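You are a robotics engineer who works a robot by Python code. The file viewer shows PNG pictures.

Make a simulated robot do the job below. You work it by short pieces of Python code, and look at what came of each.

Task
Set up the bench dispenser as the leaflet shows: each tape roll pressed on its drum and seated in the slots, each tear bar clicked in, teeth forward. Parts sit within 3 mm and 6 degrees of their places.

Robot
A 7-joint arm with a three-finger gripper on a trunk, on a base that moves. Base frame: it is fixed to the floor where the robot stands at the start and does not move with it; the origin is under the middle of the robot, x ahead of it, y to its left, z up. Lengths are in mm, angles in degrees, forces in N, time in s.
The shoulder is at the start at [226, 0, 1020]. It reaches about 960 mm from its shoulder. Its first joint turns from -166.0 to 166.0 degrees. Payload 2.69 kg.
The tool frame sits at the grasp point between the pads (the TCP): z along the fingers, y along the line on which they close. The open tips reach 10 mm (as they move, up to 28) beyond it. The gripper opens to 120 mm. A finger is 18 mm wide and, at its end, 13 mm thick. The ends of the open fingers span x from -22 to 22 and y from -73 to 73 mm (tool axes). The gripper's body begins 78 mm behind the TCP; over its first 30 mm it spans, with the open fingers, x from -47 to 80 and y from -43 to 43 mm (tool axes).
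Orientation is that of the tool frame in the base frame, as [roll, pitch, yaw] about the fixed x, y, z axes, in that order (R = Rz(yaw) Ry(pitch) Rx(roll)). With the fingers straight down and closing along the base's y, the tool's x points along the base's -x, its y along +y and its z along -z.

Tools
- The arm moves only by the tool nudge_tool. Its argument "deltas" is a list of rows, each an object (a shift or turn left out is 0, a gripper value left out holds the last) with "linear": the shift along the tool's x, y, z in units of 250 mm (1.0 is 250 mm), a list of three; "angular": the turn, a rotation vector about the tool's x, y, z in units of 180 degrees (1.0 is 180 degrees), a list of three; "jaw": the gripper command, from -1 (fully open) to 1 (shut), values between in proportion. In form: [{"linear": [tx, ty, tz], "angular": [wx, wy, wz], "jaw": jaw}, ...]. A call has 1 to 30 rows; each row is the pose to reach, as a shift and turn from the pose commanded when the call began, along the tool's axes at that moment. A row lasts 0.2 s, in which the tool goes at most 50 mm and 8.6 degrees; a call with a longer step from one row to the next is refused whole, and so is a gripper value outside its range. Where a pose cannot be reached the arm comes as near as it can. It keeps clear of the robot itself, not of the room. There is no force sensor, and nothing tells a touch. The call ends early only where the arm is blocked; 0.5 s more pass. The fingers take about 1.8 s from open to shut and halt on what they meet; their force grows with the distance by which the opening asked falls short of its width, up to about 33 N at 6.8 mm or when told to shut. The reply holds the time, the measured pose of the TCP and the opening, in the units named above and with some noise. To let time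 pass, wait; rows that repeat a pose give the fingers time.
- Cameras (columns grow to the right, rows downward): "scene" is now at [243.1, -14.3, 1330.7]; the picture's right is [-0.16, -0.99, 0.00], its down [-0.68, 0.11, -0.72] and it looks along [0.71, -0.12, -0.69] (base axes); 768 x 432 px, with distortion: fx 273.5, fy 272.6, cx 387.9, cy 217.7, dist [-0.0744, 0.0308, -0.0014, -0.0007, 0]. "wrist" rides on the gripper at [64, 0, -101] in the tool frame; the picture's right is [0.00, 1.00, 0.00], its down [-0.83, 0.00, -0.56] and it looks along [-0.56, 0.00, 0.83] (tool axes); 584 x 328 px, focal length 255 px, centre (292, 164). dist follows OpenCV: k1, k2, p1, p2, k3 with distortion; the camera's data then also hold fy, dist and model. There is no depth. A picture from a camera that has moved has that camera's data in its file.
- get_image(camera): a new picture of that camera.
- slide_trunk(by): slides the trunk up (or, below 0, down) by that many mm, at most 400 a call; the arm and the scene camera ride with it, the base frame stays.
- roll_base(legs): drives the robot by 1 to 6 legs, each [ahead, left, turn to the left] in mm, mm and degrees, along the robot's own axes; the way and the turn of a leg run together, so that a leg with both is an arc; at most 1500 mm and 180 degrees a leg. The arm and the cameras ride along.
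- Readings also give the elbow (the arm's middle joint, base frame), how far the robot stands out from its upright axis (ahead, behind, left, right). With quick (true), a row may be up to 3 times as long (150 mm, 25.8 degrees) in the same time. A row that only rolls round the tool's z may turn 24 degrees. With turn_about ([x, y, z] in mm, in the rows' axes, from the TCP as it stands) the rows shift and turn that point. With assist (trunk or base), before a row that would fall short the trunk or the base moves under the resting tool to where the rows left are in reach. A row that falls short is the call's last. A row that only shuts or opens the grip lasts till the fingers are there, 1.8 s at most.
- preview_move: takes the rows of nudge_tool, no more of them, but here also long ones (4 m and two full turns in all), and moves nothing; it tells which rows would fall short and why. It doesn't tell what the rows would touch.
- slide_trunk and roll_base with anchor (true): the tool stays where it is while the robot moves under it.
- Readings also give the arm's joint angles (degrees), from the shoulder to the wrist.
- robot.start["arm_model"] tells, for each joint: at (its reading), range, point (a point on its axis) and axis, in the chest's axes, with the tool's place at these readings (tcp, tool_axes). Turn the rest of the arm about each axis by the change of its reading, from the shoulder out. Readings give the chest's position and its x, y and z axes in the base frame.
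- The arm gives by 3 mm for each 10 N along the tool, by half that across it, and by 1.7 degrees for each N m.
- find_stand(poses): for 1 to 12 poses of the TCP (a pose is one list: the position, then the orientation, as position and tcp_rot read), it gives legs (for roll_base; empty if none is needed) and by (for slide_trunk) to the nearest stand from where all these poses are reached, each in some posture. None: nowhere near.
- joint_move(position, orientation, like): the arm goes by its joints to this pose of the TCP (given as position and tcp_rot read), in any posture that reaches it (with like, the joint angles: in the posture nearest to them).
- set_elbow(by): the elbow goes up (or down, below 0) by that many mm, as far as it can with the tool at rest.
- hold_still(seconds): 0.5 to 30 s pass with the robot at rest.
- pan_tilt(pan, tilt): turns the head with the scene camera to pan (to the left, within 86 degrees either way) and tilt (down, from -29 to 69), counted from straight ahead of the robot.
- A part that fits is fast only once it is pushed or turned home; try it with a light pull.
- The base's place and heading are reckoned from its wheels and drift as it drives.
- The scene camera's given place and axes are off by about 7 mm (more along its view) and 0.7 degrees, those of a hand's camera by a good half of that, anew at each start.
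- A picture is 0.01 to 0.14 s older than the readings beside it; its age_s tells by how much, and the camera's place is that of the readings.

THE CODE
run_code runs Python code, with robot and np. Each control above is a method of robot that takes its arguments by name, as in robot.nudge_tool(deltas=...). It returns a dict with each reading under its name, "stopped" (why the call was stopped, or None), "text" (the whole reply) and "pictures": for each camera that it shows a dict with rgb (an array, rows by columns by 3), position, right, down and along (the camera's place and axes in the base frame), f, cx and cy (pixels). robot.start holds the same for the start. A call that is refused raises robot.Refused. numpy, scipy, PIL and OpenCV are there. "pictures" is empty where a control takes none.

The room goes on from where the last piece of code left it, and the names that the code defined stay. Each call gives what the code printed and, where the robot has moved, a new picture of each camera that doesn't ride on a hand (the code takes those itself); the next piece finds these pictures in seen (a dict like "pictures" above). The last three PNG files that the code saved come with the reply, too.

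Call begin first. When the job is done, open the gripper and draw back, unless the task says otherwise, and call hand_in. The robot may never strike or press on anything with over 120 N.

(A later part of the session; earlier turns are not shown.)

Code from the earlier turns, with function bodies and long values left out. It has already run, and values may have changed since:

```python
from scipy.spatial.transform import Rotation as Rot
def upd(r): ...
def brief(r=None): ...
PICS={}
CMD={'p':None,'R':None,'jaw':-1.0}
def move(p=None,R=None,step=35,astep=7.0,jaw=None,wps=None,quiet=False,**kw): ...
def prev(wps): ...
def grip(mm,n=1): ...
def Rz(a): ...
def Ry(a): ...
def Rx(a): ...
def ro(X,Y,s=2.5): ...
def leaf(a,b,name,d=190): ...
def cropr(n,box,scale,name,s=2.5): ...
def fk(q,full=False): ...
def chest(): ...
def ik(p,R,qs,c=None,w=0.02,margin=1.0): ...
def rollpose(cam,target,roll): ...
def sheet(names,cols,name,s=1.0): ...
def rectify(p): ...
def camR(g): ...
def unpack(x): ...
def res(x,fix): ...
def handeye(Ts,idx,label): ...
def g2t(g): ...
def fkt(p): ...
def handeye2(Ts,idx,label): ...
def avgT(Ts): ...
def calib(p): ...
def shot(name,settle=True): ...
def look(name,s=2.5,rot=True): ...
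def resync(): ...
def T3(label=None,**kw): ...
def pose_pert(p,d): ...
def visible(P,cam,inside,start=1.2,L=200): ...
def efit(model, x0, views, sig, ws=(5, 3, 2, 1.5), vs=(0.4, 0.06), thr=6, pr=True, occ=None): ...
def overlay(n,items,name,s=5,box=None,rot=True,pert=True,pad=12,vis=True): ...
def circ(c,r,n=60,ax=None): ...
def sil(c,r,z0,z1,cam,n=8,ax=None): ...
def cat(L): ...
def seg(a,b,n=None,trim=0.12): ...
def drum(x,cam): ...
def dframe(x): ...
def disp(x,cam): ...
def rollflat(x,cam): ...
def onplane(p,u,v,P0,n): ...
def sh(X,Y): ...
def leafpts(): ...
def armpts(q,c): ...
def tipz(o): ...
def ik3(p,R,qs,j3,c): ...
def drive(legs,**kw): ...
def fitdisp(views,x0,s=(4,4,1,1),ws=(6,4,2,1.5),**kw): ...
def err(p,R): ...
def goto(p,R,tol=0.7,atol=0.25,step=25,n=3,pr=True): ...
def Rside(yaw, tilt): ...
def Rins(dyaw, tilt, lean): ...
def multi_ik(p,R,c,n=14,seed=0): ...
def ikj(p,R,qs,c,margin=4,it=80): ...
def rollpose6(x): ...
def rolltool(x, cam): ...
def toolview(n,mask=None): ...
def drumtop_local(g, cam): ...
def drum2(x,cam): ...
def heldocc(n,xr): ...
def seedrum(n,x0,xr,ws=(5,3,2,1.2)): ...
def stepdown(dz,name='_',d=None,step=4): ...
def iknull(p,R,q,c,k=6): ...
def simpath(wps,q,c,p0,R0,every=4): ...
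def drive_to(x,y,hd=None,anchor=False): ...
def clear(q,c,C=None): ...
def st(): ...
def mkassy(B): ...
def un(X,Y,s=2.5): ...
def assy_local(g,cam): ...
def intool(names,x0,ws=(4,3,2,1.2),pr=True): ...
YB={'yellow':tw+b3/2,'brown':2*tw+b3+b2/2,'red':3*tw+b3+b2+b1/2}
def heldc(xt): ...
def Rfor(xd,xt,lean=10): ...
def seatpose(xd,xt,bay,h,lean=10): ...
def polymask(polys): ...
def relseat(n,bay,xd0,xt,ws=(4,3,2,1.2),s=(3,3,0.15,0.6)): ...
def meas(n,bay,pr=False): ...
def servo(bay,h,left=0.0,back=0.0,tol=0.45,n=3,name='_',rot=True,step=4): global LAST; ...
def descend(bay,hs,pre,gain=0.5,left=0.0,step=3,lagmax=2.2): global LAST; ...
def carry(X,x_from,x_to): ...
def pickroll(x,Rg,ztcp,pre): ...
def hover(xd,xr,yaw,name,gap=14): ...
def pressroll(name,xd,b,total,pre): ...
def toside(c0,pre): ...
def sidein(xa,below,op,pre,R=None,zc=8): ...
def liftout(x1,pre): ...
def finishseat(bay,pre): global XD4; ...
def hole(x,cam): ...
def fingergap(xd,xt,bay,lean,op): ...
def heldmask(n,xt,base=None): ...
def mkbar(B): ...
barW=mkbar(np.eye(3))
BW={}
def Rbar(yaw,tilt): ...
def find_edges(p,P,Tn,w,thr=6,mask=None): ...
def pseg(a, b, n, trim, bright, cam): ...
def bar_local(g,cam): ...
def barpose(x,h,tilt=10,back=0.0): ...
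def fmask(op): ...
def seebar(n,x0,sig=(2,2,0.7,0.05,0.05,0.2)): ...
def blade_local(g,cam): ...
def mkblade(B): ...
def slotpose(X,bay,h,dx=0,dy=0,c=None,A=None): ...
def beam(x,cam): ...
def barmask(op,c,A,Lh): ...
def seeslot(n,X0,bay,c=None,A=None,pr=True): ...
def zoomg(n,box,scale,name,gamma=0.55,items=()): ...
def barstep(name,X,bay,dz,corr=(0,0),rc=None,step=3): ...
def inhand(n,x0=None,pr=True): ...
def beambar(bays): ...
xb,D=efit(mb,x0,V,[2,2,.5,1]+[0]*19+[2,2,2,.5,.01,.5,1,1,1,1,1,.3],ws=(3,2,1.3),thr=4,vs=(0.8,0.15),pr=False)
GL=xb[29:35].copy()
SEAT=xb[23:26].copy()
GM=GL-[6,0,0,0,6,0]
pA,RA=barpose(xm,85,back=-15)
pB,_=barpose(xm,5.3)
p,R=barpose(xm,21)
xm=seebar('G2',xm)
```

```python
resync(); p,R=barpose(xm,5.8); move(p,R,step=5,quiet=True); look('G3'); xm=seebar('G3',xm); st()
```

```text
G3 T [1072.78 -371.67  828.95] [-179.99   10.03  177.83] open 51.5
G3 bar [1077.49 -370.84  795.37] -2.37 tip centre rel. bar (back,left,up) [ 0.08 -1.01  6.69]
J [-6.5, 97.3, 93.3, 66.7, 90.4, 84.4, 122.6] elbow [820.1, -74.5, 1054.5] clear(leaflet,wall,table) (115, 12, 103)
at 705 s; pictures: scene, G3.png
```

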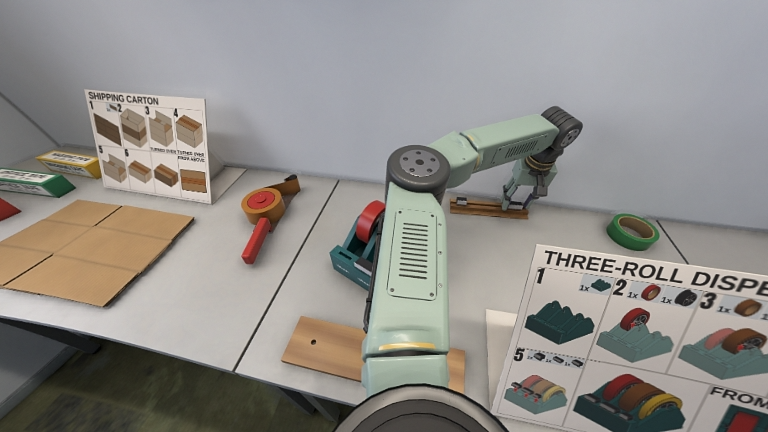

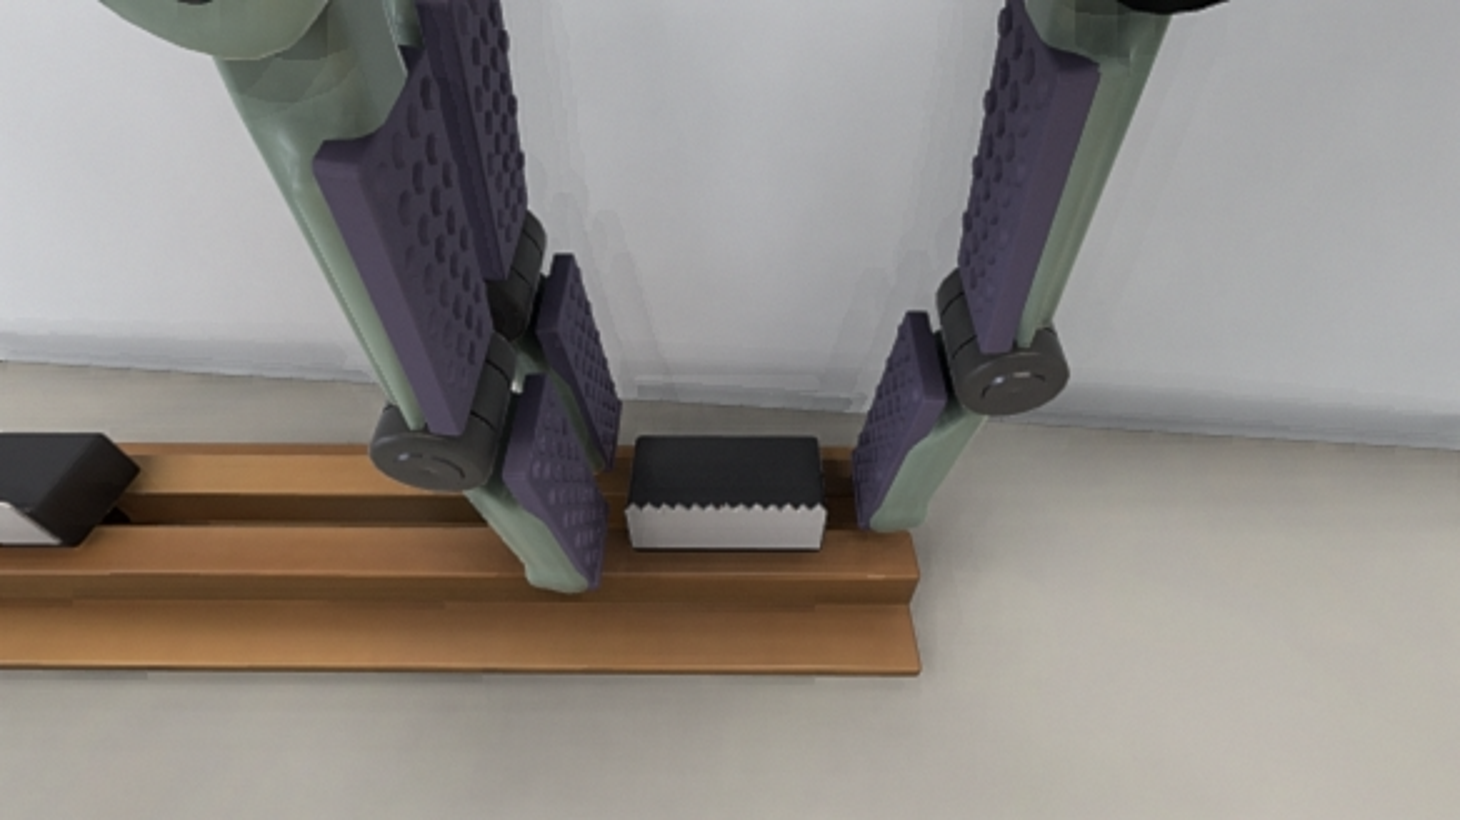

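```python
move(CMD['p']+[0,0.8,-0.7],step=3,quiet=True); shot('G4'); xm=seebar('G4',xm)
grip(43,2); 
r=upd(robot.nudge_tool(deltas=[{'jaw':1.0}]*2)); CMD['jaw']=1.0; brief(r)
look('G5')
t,R=PICS['G5']['T']; c,A=barW(xm,None); AT=R.T@A; bladeT=mkblade(AT); barT=mkbar(AT)
x0=np.r_[R.T@(c-t),0,0,0,GM]; print(x0[:3]); x0[1]=-0.15
xT,_=efit(bladeT,x0,[toolview('G5')],[1.5,1.5,1.0,0.5,0.2,0.5]+[0]*6,ws=(3,2,1.2),thr=4,vs=(0.001,0.0001))
```

```text
G4 bar [1078.31 -370.49  794.43] -2.33 tip centre rel. bar (back,left,up) [-0.57 -0.25  6.69]
t 706.3 pos [1073.3, -370.7, 828.1] rot [-180.0, 10.1, 177.8] open 42.0 J [-6.6, 97.2, 93.4, 66.9, 90.5, 84.3, 122.5] stop None
t 707.3 pos [1073.3, -370.7, 828.1] rot [-180.0, 10.1, 177.8] open 40.0 J [-6.6, 97.2, 93.4, 66.9, 90.5, 84.3, 122.5] stop None
G5 T [1072.99 -370.52  828.03] [-179.99   10.    177.84] open 40.0
[ 0.6   0.25 34.02]
x [ 0.31 -0.18 35.01 -0.11  0.01  0.17 19.58 21.51 13.35  3.23 19.28  0.52] 
 sd [0.21 0.13 0.43 0.45 0.2  0.42 0.   0.   0.   0.   0.   0.  ] 
 [('t_G5', 48, 0.06)]
at 708 s; pictures: scene, G5.png
```

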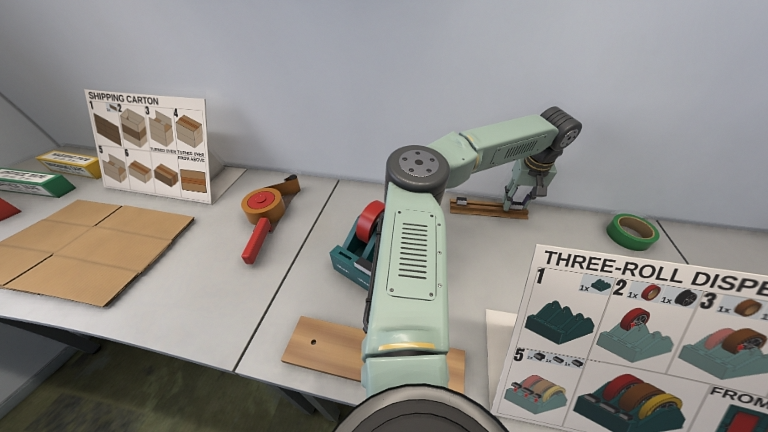

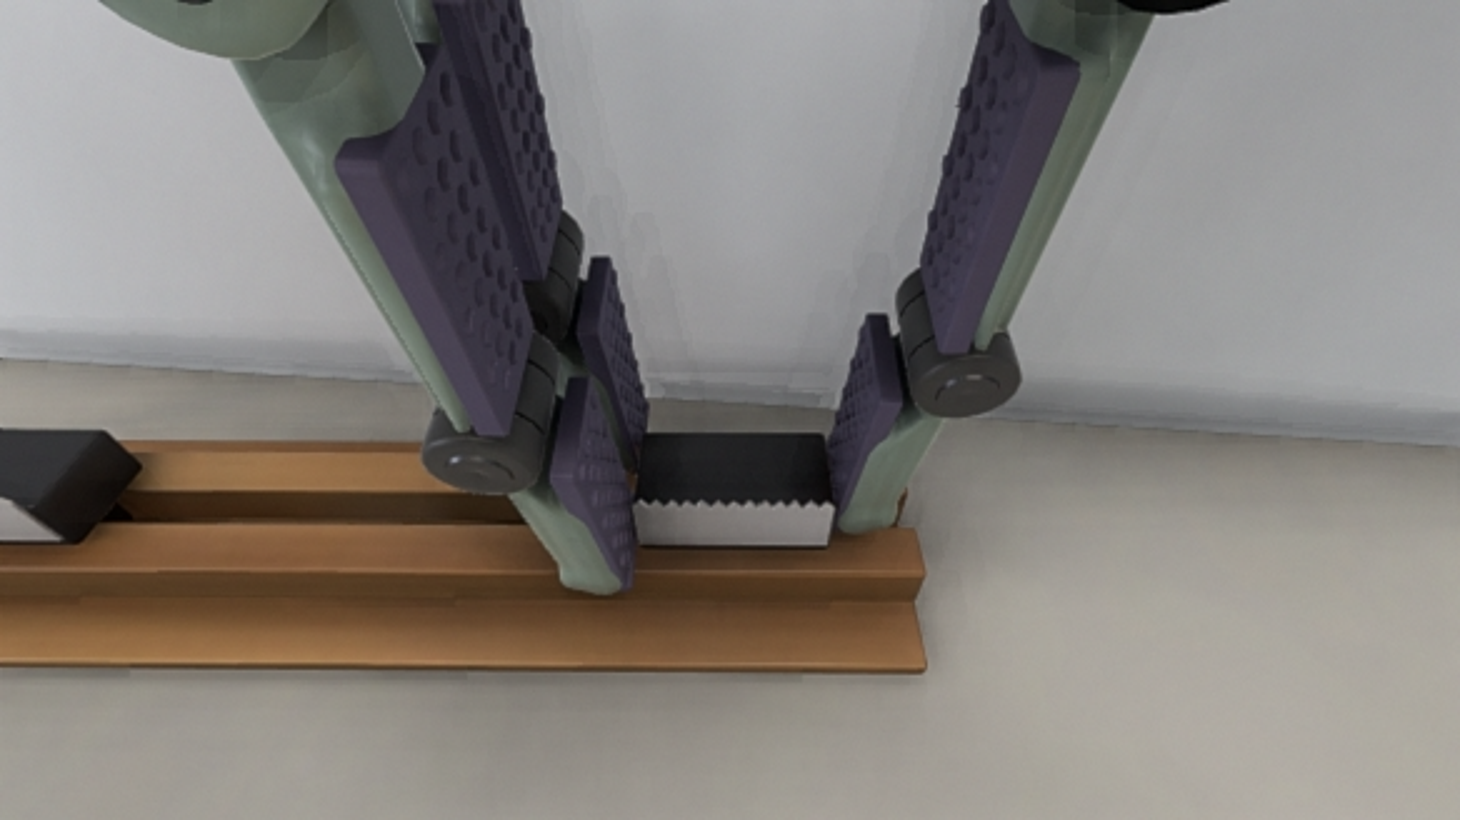

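```python
resync()
p=stepdown(-8,'G6',step=3)
p=stepdown(-14,'G7',step=5); inhand('G7')
move(wps=[(CMD['p']+[-15,0,40],CMD['R']),(np.array([1030,-330,965.]),CMD['R']),(np.array([1000,-230,995.]),CMD['R'])],step=25)
st(); look('G8'); inhand('G8')
drive_to(160,-10); st()
```

```text
cmd [1072.99 -370.52  836.03] meas-cmd [-0.78  0.23  0.39] rot [ 0.02 -0.04  0.02] open 40.0
cmd [1072.99 -370.52  850.03] meas-cmd [-0.93 -0.01  0.12] rot [ 0.02 -0.02  0.01] open 40.0
   in hand change [-0.09  0.04  0.23 -0.12  0.01  0.24]
t 714.0 pos [1000.8, -229.4, 995.4] rot [-180.0, 10.1, 177.8] open 40.0 J [-31.7, 110.1, 78.0, 89.4, 78.2, 96.2, 122.6] stop None
J [-31.7, 110.1, 78.0, 89.4, 78.2, 96.2, 122.6] elbow [761.2, 62.5, 1143.5] clear(leaflet,wall,table) (147, 101, 189)
G8 T [1000.67 -229.57  995.73] [179.99  10.   177.85] open 40.0
   in hand change [-0.2   0.08  0.43 -0.15  0.01  0.22]
base [155.8, -4.5, 0.5] None [922.7, -147.9, 994.5] [-180.0, 10.0, 177.6]
J [-31.7, 110.1, 78.1, 89.4, 78.2, 96.1, 122.5] elbow [686.8, 145.8, 1140.0] clear(leaflet,wall,table) (110, 189, 226)
at 717 s; pictures: scene, G8.png
```

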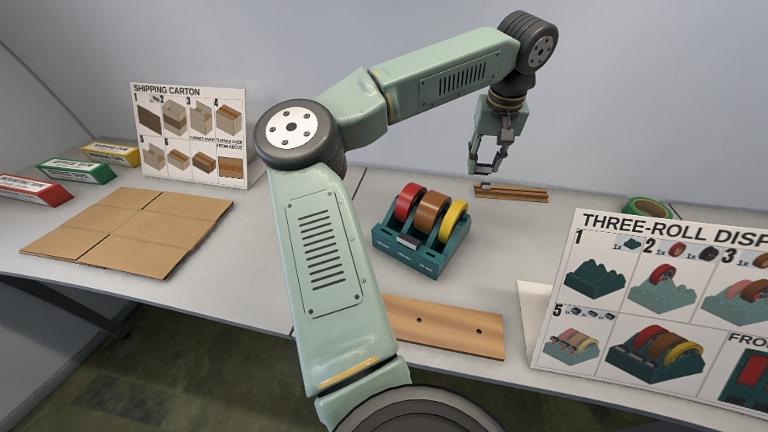

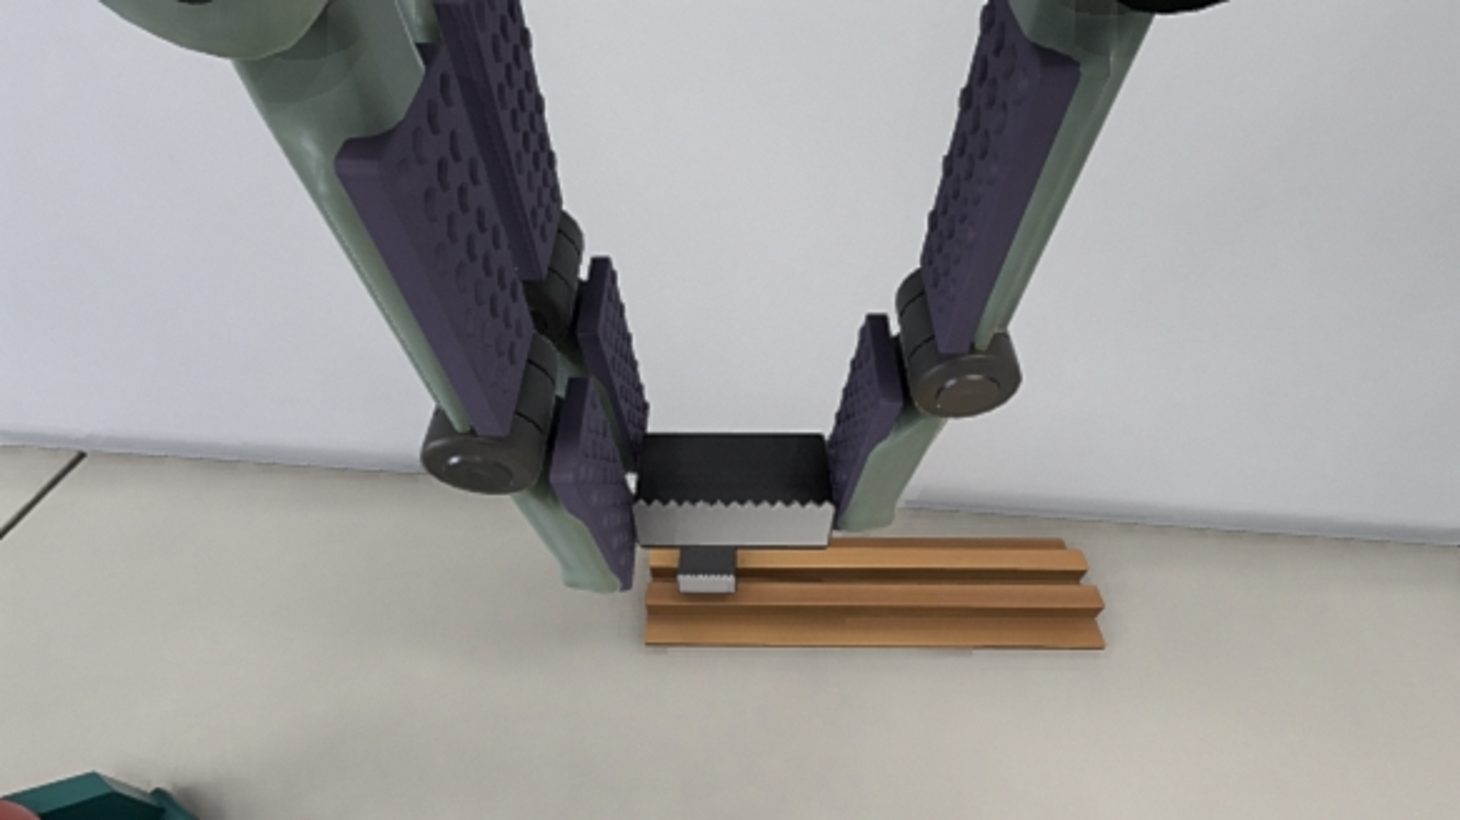

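```python
xT=inhand('G8',pr=False); _,ATb=bladeT(xT,None); ATb=AT@Rz(0.15)
cT=np.array([0.63,-0.25,34.64]); BM=barmask(40,cT-ATb@[0,0,-1.5],ATb,20)
XF=xb[:23].copy()
p1,R1=slotpose(XF,'red',115); p2,_=slotpose(XF,'red',-10)
prev([(np.array([p1[0]+10,p1[1],995]),R1),(p1,R1),(p2,R1)])
move(wps=[(np.array([p1[0]+10,p1[1],995]),R1),(p1,R1)],step=25); st()
look('H0')
overlay('H0',[(beam,XF)],'o1',s=5)
```

```text
every row is in reach
t 719.2 pos [827.4, 64.1, 992.4] rot [-179.8, 10.1, 150.3] open 40.0 J [-67.1, 99.4, 64.0, 110.2, 74.2, 100.9, 162.6] stop None
J [-67.1, 99.4, 64.0, 110.2, 74.2, 100.9, 162.6] elbow [544.0, 308.1, 1088.1] clear(leaflet,wall,table) (279, 305, 232)
H0 T [826.37  63.5  992.43] [-179.77    9.99  150.28] open 40.0
at 720 s; pictures: scene, H0.png, o1.png
```

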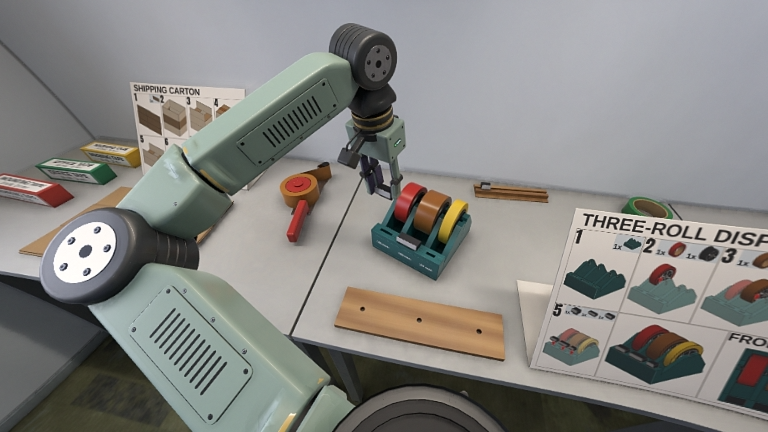

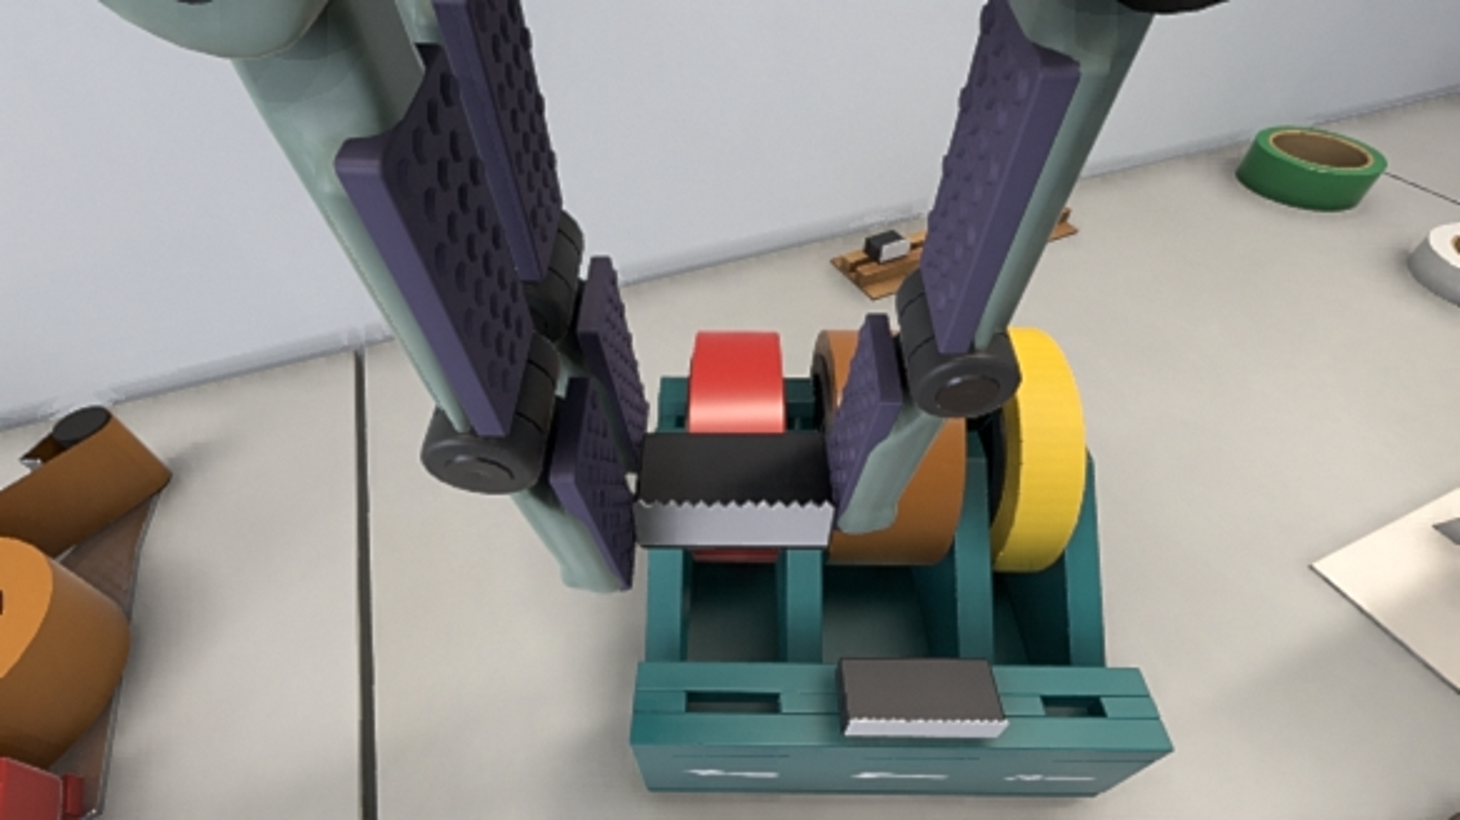

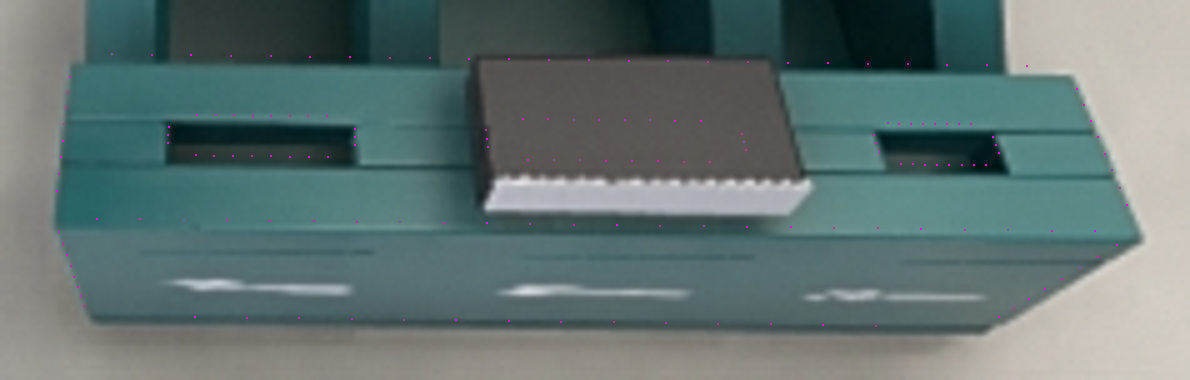

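```python
SEATED={'brown':GL}
def beamS(x,cam):
    y=np.concatenate([x]+[np.r_[SEAT,0,0,0,g] for g in SEATED.values()])
    return beambar(list(SEATED))(y,cam)
def seeslot(n,X0,bay,c=None,A=None,pr=True):
    c=cT if c is None else c; A=ATb if A is None else A
    PICS[n]['mask']=BM
    X,_=efit(beamS,X0,[n],[2,2,0.5,0.7]+[0]*19,ws=(4,2,1.3),thr=4,vs=(0.01,0.001),pr=False)
    t,R=PICS[n]['T'];O,Rd=dframe(X)
    rel=Rd.T@(t+R@c-O)-[X[18],YB[bay],X[8]]; rot=np.degrees(Rot.from_matrix(Rd.T@R@A).as_rotvec())
    if pr: print(n,'disp',X[:4],'bar rel slot (back,left,up)',rel,'rot',rot,'meas-cmd',Rd.T@(t-CMD['p']))
    return X,rel,rot
Xc,rel,rot=seeslot('H0',XF,'red')
resync(); p,R=slotpose(Xc,'red',60); move(p,R,step=15,quiet=True); shot('H1'); Xc,rel,rot=seeslot('H1',Xc,'red')
resync(); p,R=slotpose(Xc,'red',30); move(p,R,step=10,quiet=True); look('H2'); Xc,rel,rot=seeslot('H2',Xc,'red'); st()
overlay('H2',[(beamS,Xc)],'o1',s=5)
```

```text
H0 disp [744.47 -60.54 -29.7  781.65] bar rel slot (back,left,up) [  1.31   0.96 114.3 ] rot [-0.19  0.03 -0.08] meas-cmd [-0.35  0.89 -0.41]
H1 disp [744.88 -60.85 -29.71 781.96] bar rel slot (back,left,up) [-0.36 -0.44 60.31] rot [-0.23  0.04 -0.05] meas-cmd [ 0.21 -0.37  0.63]
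H2 T [825.52  63.51 908.08] [179.54  10.05 150.19] open 40.0
H2 disp [744.68 -60.03 -29.72 781.48] bar rel slot (back,left,up) [ 0.6   0.42 30.11] rot [ 0.49 -0.02 -0.02] meas-cmd [ 0.05  0.74 -0.36]
J [-69.4, 93.0, 72.0, 117.2, 82.6, 95.2, 161.4] elbow [539.7, 321.4, 1043.8] clear(leaflet,wall,table) (271, 308, 182)
at 724 s; pictures: scene, H2.png, o1.png
```

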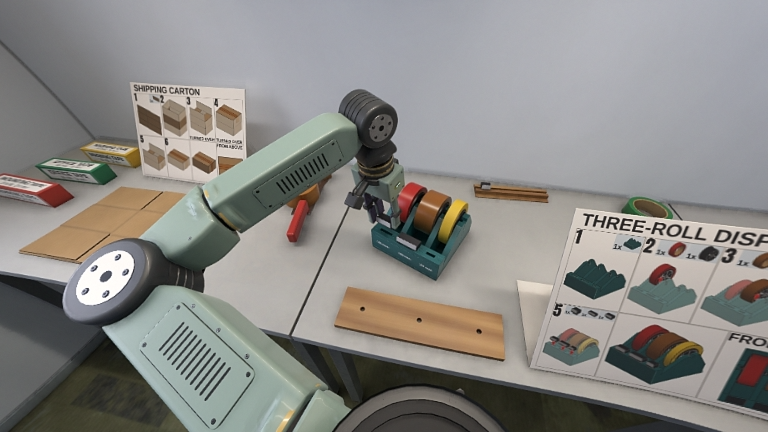

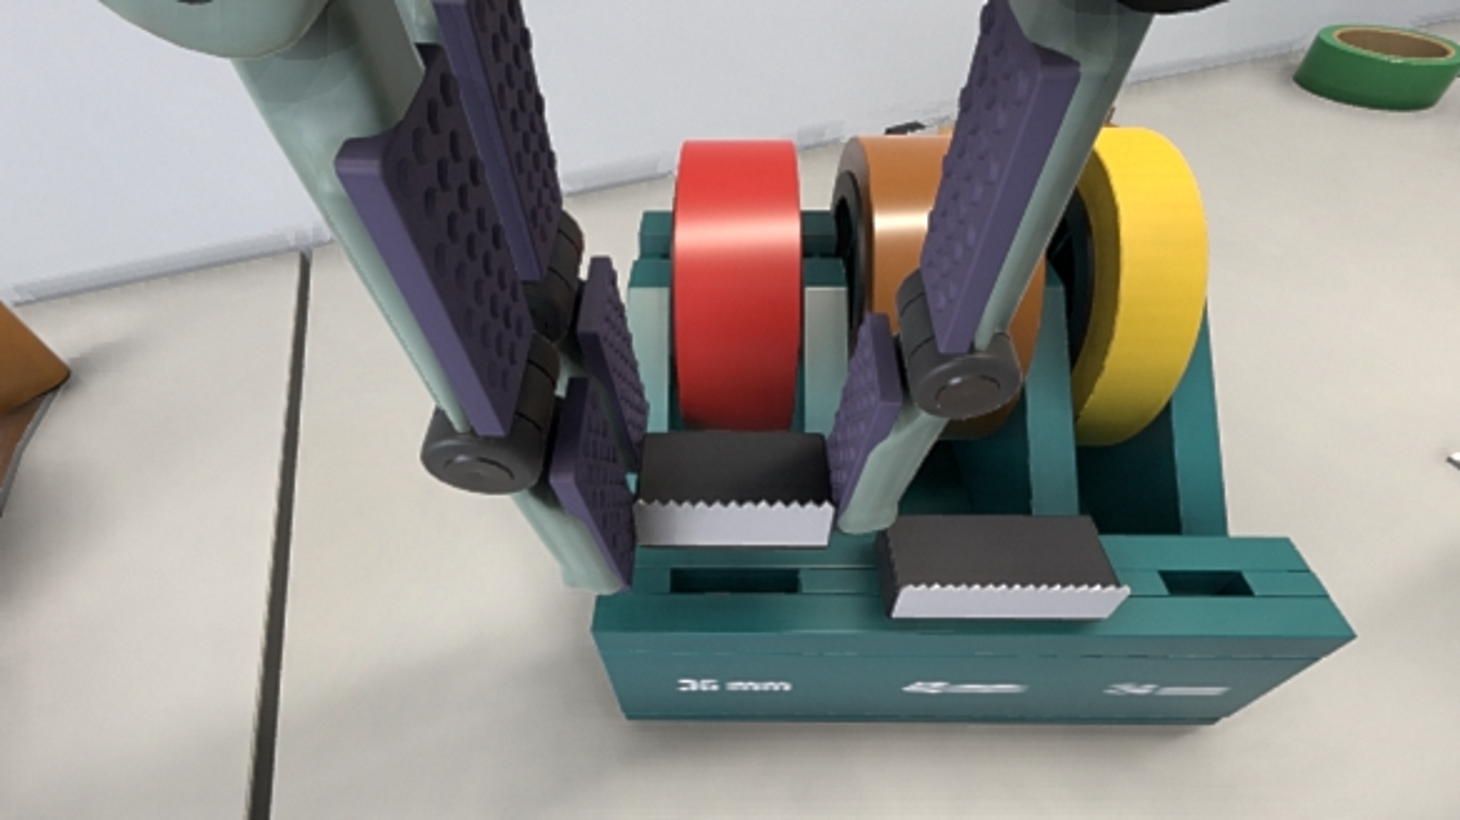

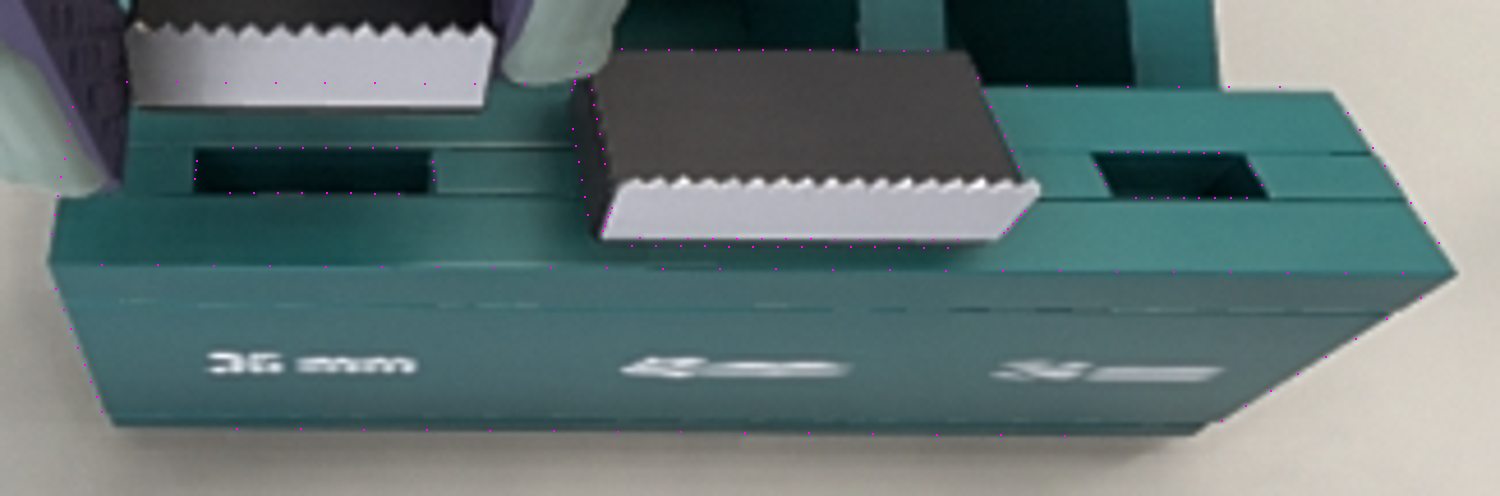

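```python
resync()
Xc,rel,rot=barstep('H3',Xc,'red',rel[2]-18,corr=tuple(-0.8*rel[:2]),rc=-0.6*rot,step=5)
Xc,rel,rot=barstep('H4',Xc,'red',rel[2]-14,corr=tuple(-0.6*rel[:2]),rc=-0.5*rot)
Xc,rel,rot=barstep('H5',Xc,'red',rel[2]-11.5,corr=tuple(-0.5*rel[:2]))
look('H5b')
```

```text
open 40.0 H3 disp [744.05 -59.99 -29.74 781.22] bar rel slot (back,left,up) [ 0.91  0.81 18.35] rot [ 0.46 -0.    0.  ] meas-cmd [0.27 0.31 0.09]
open 40.0 H4 disp [745.23 -60.93 -29.64 781.21] bar rel slot (back,left,up) [ 0.57 -0.54 15.03] rot [-0.19  0.06 -0.02] meas-cmd [ 1.72 -0.51  1.11]
open 40.0 H5 disp [744.61 -60.63 -29.7  781.83] bar rel slot (back,left,up) [-0.06  0.23 10.77] rot [-0.21  0.03  0.  ] meas-cmd [ 0.86 -0.05  1.  ]
H5b T [825.02  63.45 889.15] [-179.76   10.    150.39] open 40.0
at 729 s; pictures: scene, H5b.png
```

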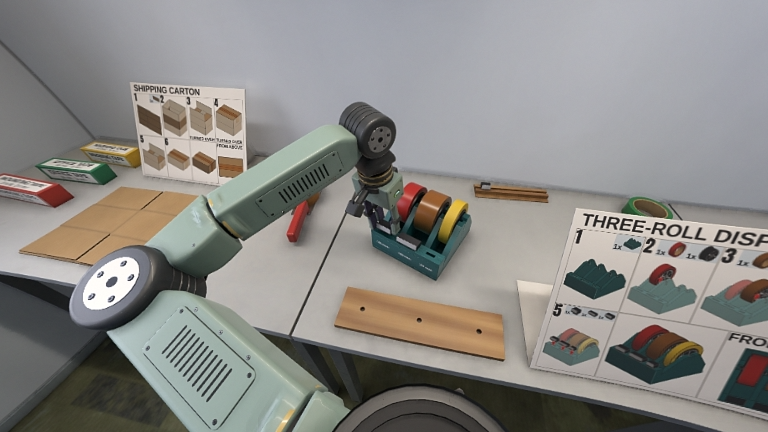

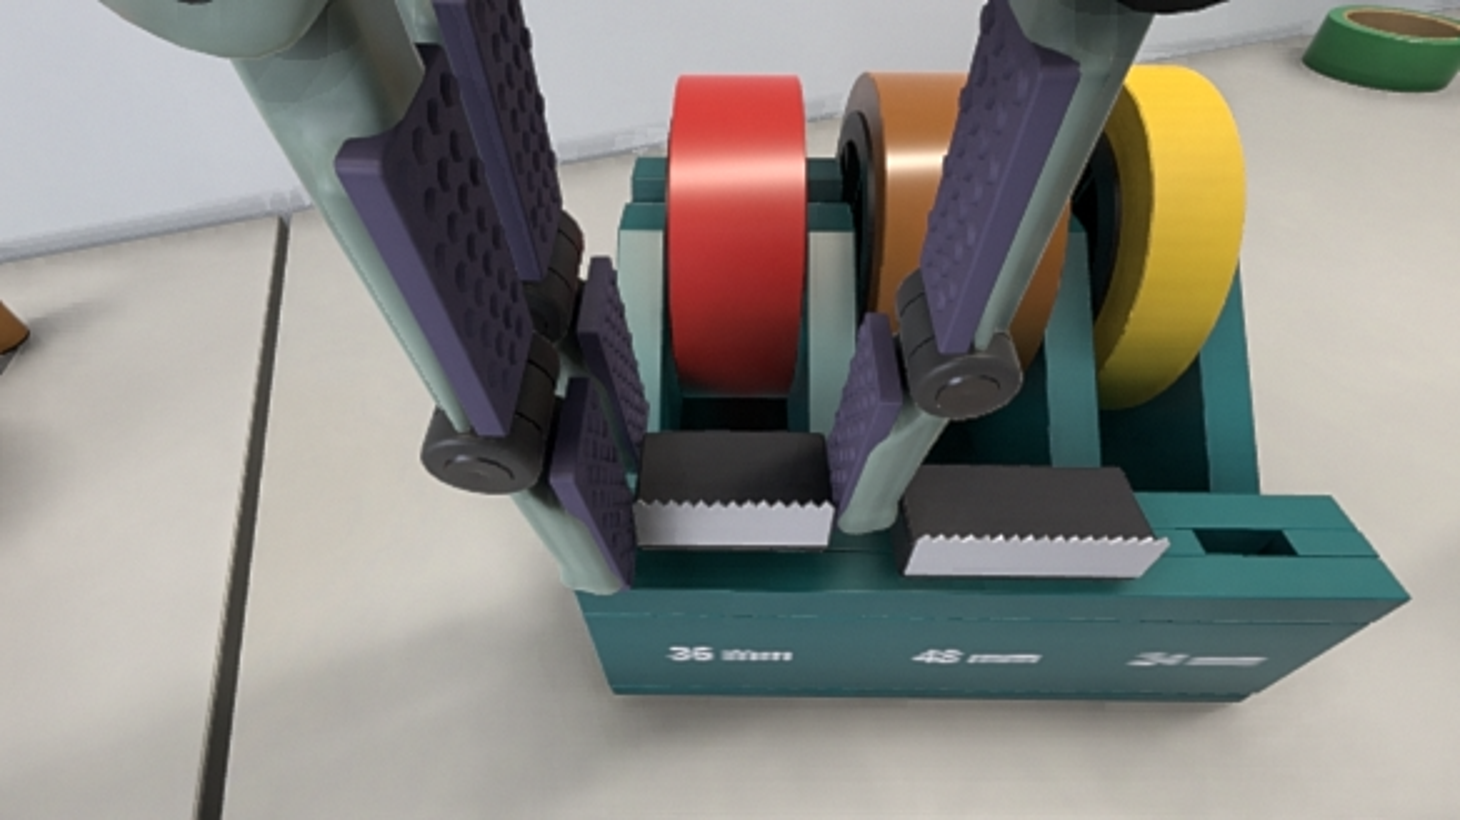

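```python
for i in range(4):
    h0=rel[2]
    Xc,rel,rot=barstep(f'H{6+i}',Xc,'red',2.5,corr=tuple(-0.3*rel[:2])); inhand(f'H{6+i}')
    if h0-rel[2]<1.0: print('held'); break
```

```text
open 40.0 H6 disp [744.82 -60.42 -29.7  781.74] bar rel slot (back,left,up) [0.02 0.11 8.17] rot [-0.17  0.09  0.03] meas-cmd [1.01 0.15 0.82]
   in hand change [ 0.25 -0.01 -0.59  0.03  0.    0.11]
open 40.0 H7 disp [744.72 -60.82 -29.75 780.87] bar rel slot (back,left,up) [0.08 0.05 5.57] rot [-0.14  0.08  0.05] meas-cmd [ 1.31 -0.29 -0.16]
   in hand change [ 0.3  -0.   -0.72  0.1   0.    0.11]
open 40.0 H8 disp [744.42 -60.08 -29.87 781.02] bar rel slot (back,left,up) [-0.6   0.76  2.57] rot [-0.19  0.11  0.07] meas-cmd [ 0.35  0.94 -0.5 ]
   in hand change [ 0.31 -0.02 -0.73  0.06  0.    0.1 ]
open 40.0 H9 disp [744.93 -60.22 -29.76 781.07] bar rel slot (back,left,up) [-0.54  0.73  0.48] rot [-0.16  0.03  0.05] meas-cmd [ 0.42  1.27 -0.04]
   in hand change [ 0.32 -0.01 -0.77  0.08  0.    0.1 ]
at 733 s; pictures: scene
```

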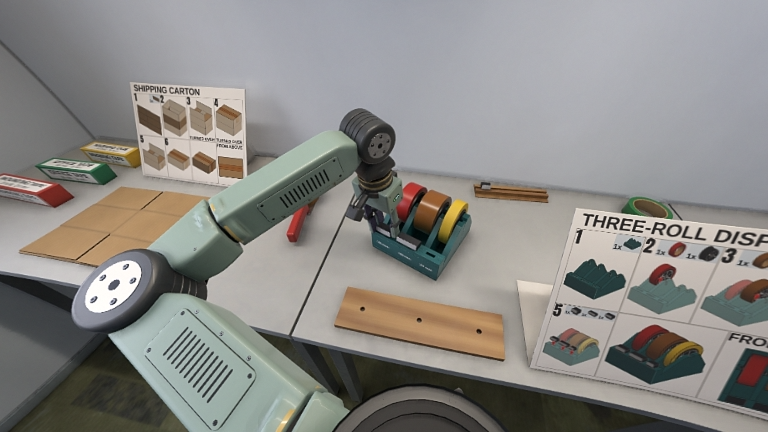

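```python
for i,dz in enumerate((2.5,3,3)):
    Xc,rel,rot=barstep(f'H1{i}',Xc,'red',dz); inhand(f'H1{i}')
look('H13')
```

```text
open 40.0 H10 disp [744.67 -60.18 -29.81 781.05] bar rel slot (back,left,up) [-0.41  0.21  0.36] rot [0.01 0.02 0.08] meas-cmd [0.43 0.55 2.31]
   in hand change [ 0.31 -0.02 -0.72  0.09  0.    0.08]
open 40.0 H11 disp [744.88 -60.43 -29.8  780.68] bar rel slot (back,left,up) [-0.38  0.19  0.3 ] rot [0.01 0.06 0.03] meas-cmd [0.79 0.42 4.89]
   in hand change [ 0.33 -0.03 -0.77  0.1   0.    0.1 ]
open 40.0 H12 disp [745.08 -60.37 -29.76 780.62] bar rel slot (back,left,up) [-0.36  0.22  0.28] rot [ 0.01 -0.06 -0.02] meas-cmd [0.76 0.61 7.8 ]
   in hand change [ 0.32 -0.03 -0.74  0.12  0.    0.11]
H13 T [825.06  63.53 877.37] [-179.98   10.09  150.21] open 40.0
at 736 s; pictures: scene, H13.png
```

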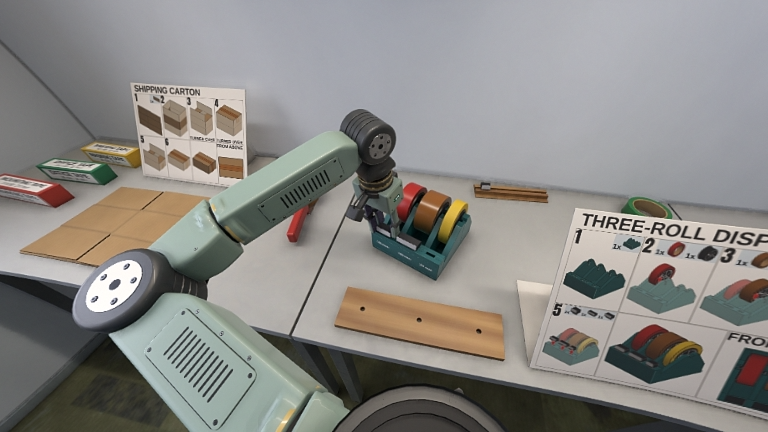

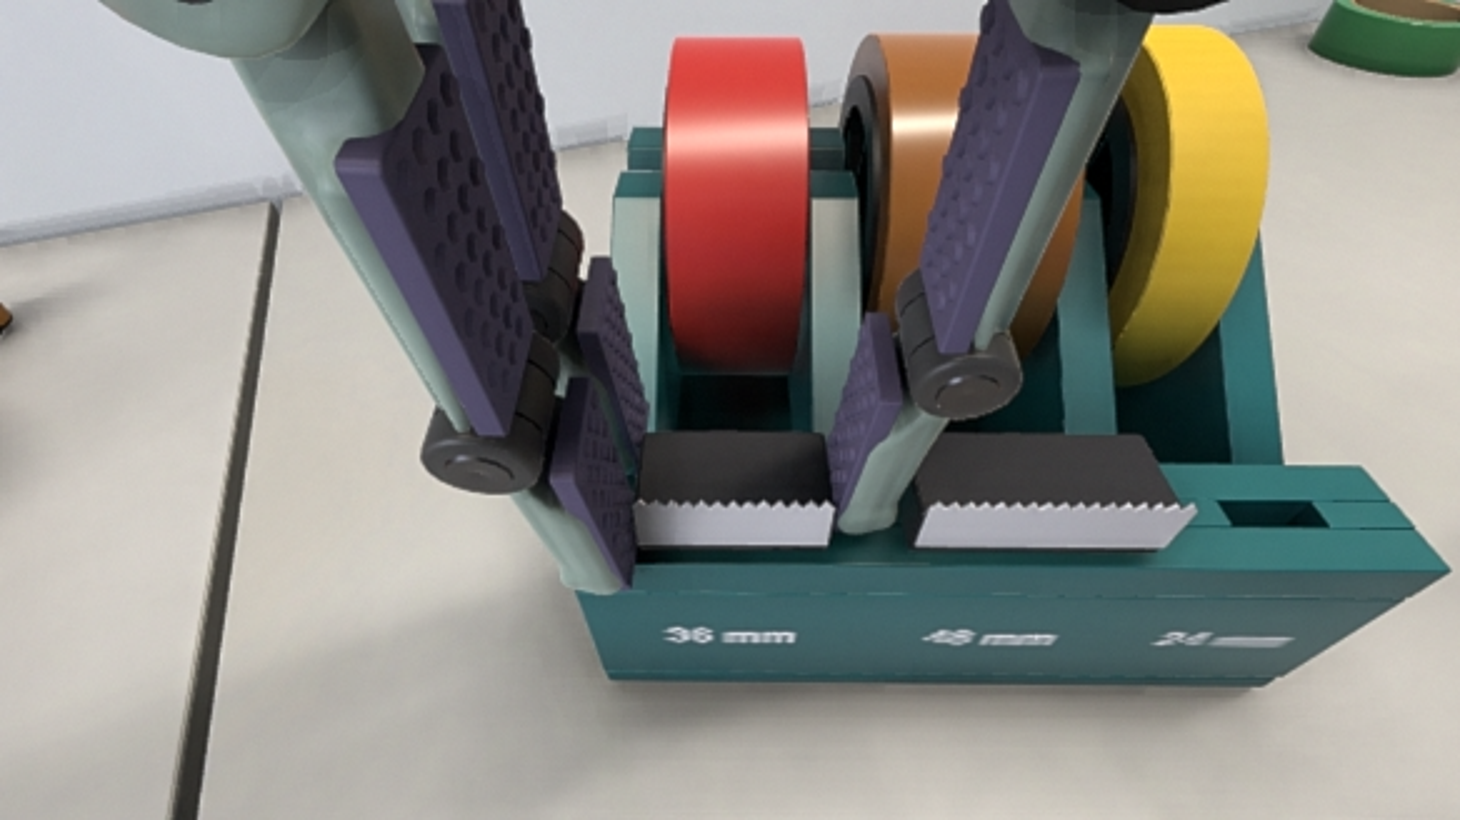

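```python
Xc,rel,rot=barstep('I0',Xc,'red',-7.6,corr=(0.5,0.4))
Xc,rel,rot=barstep('I1',Xc,'red',-1.8)
Xc,rel,rot=barstep('I2',Xc,'red',-1.3); inhand('I2')
Xc,rel,rot=barstep('I3',Xc,'red',2.9)
```

```text
open 40.0 I0 disp [745.22 -60.71 -29.83 781.68] bar rel slot (back,left,up) [-0.41  0.26  0.4 ] rot [-0.02  0.12 -0.04] meas-cmd [0.77 0.03 1.39]
open 40.0 I1 disp [745.04 -60.64 -29.84 781.72] bar rel slot (back,left,up) [-0.4   0.22  0.27] rot [-0.04  0.18 -0.04] meas-cmd [ 0.66 -0.03 -0.48]
open 40.0 I2 disp [745.12 -60.71 -29.8  781.62] bar rel slot (back,left,up) [-0.38  0.22  0.28] rot [-0.01  0.13 -0.04] meas-cmd [ 0.65 -0.06 -1.88]
   in hand change [ 0.35 -0.02 -0.81  0.1   0.    0.13]
open 40.0 I3 disp [745.18 -60.8  -29.8  781.68] bar rel slot (back,left,up) [-0.37  0.21  0.28] rot [-0.07  0.01 -0.03] meas-cmd [ 0.69 -0.09  1.07]
at 741 s; pictures: scene
```

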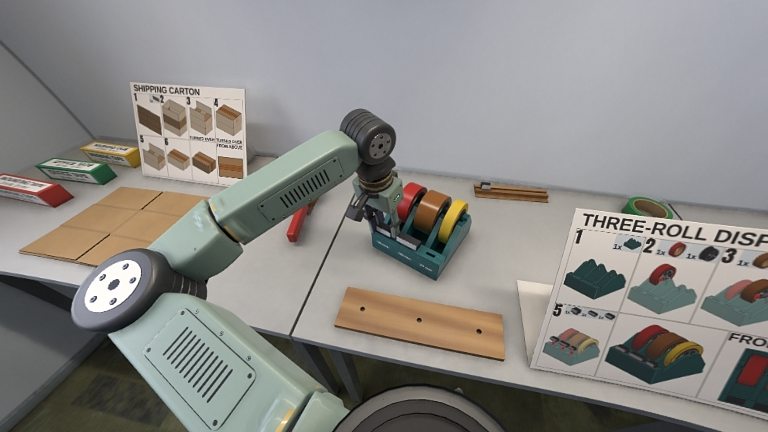

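```python
Xc,rel,rot=barstep('I4',Xc,'red',-4.2); inhand('I4')
Xc,rel,rot=barstep('I5',Xc,'red',3.2,corr=(0.4,0))
```

```text
open 40.0 I4 disp [744.98 -60.62 -29.73 781.54] bar rel slot (back,left,up) [-0.06 -0.04  4.15] rot [-0.21  0.05  0.04] meas-cmd [ 0.57 -0.2   0.6 ]
   in hand change [ 0.31 -0.05 -0.73  0.1   0.    0.12]
open 40.0 I5 disp [745.   -60.49 -29.81 781.79] bar rel slot (back,left,up) [0.25 0.28 0.57] rot [-0.16  0.35  0.01] meas-cmd [0.82 0.21 0.49]
at 743 s; pictures: scene
```

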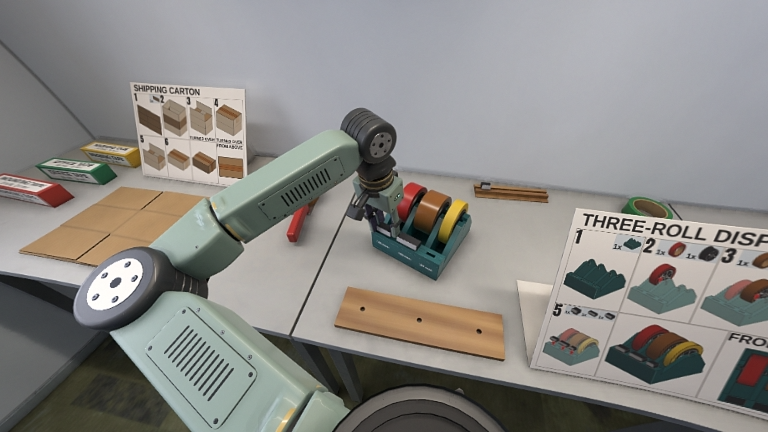

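```python
for i,(dz,cx) in enumerate(((2.5,-0.6),(3,0),(2.5,0))):
    Xc,rel,rot=barstep(f'I{6+i}',Xc,'red',dz,corr=(cx,0))
inhand('I8')
Xc,rel,rot=barstep('I9',Xc,'red',-7.6)
Xc,rel,rot=barstep('I10',Xc,'red',-1.6)
```

```text
open 40.0 I6 disp [744.86 -60.82 -29.73 781.75] bar rel slot (back,left,up) [0.25 0.27 0.06] rot [-0.14 -0.   -0.03] meas-cmd [ 1.06 -0.16  2.42]
open 40.0 I7 disp [745.44 -60.3  -29.7  781.38] bar rel slot (back,left,up) [0.23 0.25 0.12] rot [-0.06 -0.12 -0.01] meas-cmd [1.13 0.52 5.09]
open 40.0 I8 disp [745.3  -60.53 -29.76 781.42] bar rel slot (back,left,up) [0.18 0.29 0.04] rot [-0.09 -0.2   0.03] meas-cmd [1.17 0.31 7.54]
   in hand change [ 0.3  -0.04 -0.69  0.17  0.    0.12]
open 40.0 I9 disp [744.89 -61.03 -29.79 780.99] bar rel slot (back,left,up) [ 0.24 -0.27  0.2 ] rot [-0.22  0.26 -0.03] meas-cmd [ 1.49 -0.82 -0.29]
open 40.0 I10 disp [744.85 -61.15 -29.79 781.37] bar rel slot (back,left,up) [ 0.07 -0.27  1.63] rot [-0.16  0.11  0.08] meas-cmd [ 1.25 -0.99 -0.09]
at 748 s; pictures: scene
```

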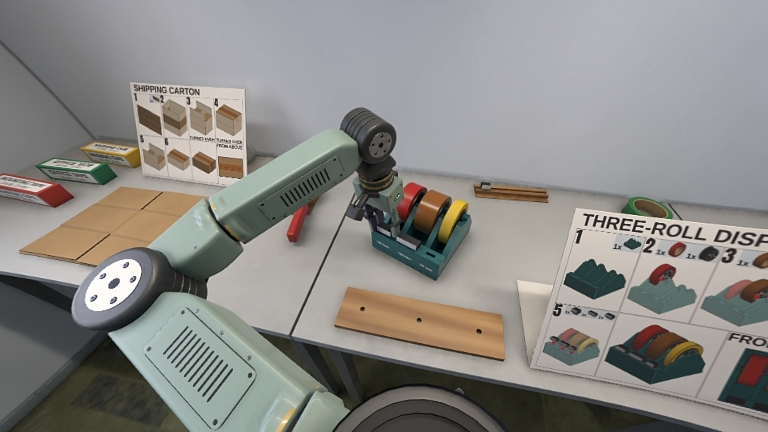

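```python
Xc,rel,rot=barstep('I11',Xc,'red',-8)
Xc,rel,rot=barstep('I12',Xc,'red',-14,step=5); inhand('I12')
robot.hold_still(seconds=1.0)
cT=cT+ATb@np.array([0.38,-0.21,-0.28]); print(cT)
resync()
Xc,rel,rot=seeslot('I12',Xc,'red')
Xc,rel,rot=barstep('I13',Xc,'red',rel[2]-15,corr=tuple(-0.7*rel[:2]),rc=-0.5*rot)
Xc,rel,rot=barstep('I14',Xc,'red',rel[2]-11.5,corr=tuple(-0.5*rel[:2]))
```

```text
open 40.0 I11 disp [744.85 -60.35 -29.78 781.3 ] bar rel slot (back,left,up) [ 0.76 -0.37  9.36] rot [0.03 0.06 0.04] meas-cmd [ 1.5  -0.51 -0.44]
open 40.0 I12 disp [744.98 -61.11 -29.65 781.41] bar rel slot (back,left,up) [ 0.1  -0.84 23.3 ] rot [-0.16  0.06  0.  ] meas-cmd [ 0.99 -1.43 -0.39]
   in hand change [ 0.27  0.04 -0.64  0.23  0.    0.16]
[ 0.3  -0.46 34.98]
I12 disp [744.98 -61.12 -29.65 781.41] bar rel slot (back,left,up) [ 0.49 -1.05 23.01] rot [-0.16  0.06 -0.01] meas-cmd [-0.   -0.    0.03]
open 40.0 I13 disp [745.28 -60.91 -29.72 781.37] bar rel slot (back,left,up) [-0.11 -0.19 16.08] rot [-0.18 -0.01  0.01] meas-cmd [0.05 0.49 1.06]
open 40.0 I14 disp [744.89 -61.08 -29.74 781.01] bar rel slot (back,left,up) [-0.03 -0.3  11.35] rot [-0.17  0.05  0.05] meas-cmd [-0.08 -0.07  0.56]
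at 755 s; pictures: scene
```

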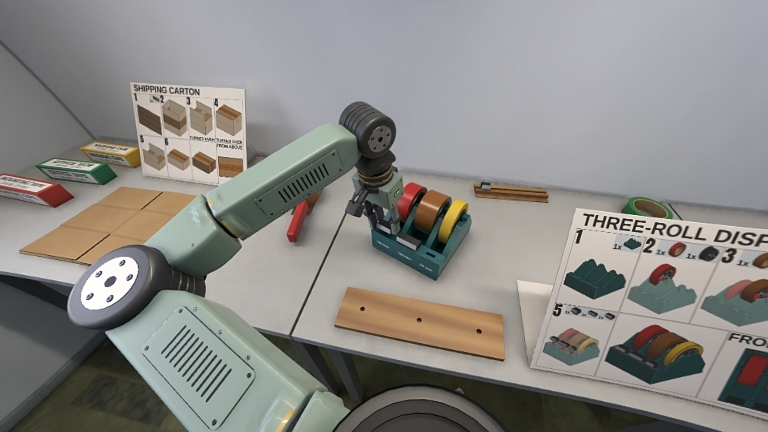

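```python
for i in range(4):
    h0=rel[2]
    Xc,rel,rot=barstep(f'J{i}',Xc,'red',2.7,corr=tuple(-0.3*rel[:2]))
    if h0-rel[2]<1.0: print('held'); break
else:
    for i,dz in enumerate((2.5,3,3)):
        Xc,rel,rot=barstep(f'J{4+i}',Xc,'red',dz)
inhand('J6')
```

```text
open 40.0 J0 disp [745.05 -60.23 -29.72 781.12] bar rel slot (back,left,up) [0.38 0.06 8.26] rot [-0.17  0.07  0.04] meas-cmd [-0.02  1.03  0.28]
open 40.0 J1 disp [744.96 -60.7  -29.72 781.42] bar rel slot (back,left,up) [0.36 0.09 6.29] rot [-0.17 -0.01  0.02] meas-cmd [0.2  0.62 1.3 ]
open 40.0 J2 disp [745.29 -60.98 -29.77 781.37] bar rel slot (back,left,up) [0.08 0.47 2.89] rot [-0.21  0.07  0.07] meas-cmd [0.63 0.96 0.56]
open 40.0 J3 disp [745.25 -60.76 -29.83 781.29] bar rel slot (back,left,up) [ 0.02 -0.01  0.01] rot [-0.14  0.06  0.09] meas-cmd [0.6  0.74 0.3 ]
open 40.0 J4 disp [745.29 -60.99 -29.81 781.35] bar rel slot (back,left,up) [ 0.07 -0.   -0.06] rot [-0.18 -0.04  0.05] meas-cmd [0.67 0.61 2.78]
open 40.0 J5 disp [745.25 -60.79 -29.8  781.23] bar rel slot (back,left,up) [ 0.05 -0.04 -0.06] rot [-0.19 -0.01  0.04] meas-cmd [0.54 0.72 5.66]
open 40.0 J6 disp [744.53 -60.65 -29.82 781.71] bar rel slot (back,left,up) [0.02 0.   0.  ] rot [-0.24 -0.07 -0.01] meas-cmd [-0.19  0.57  9.19]
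   in hand change [ 0.31 -0.07 -0.73  0.1   0.    0.12]
at 762 s; pictures: scene
```

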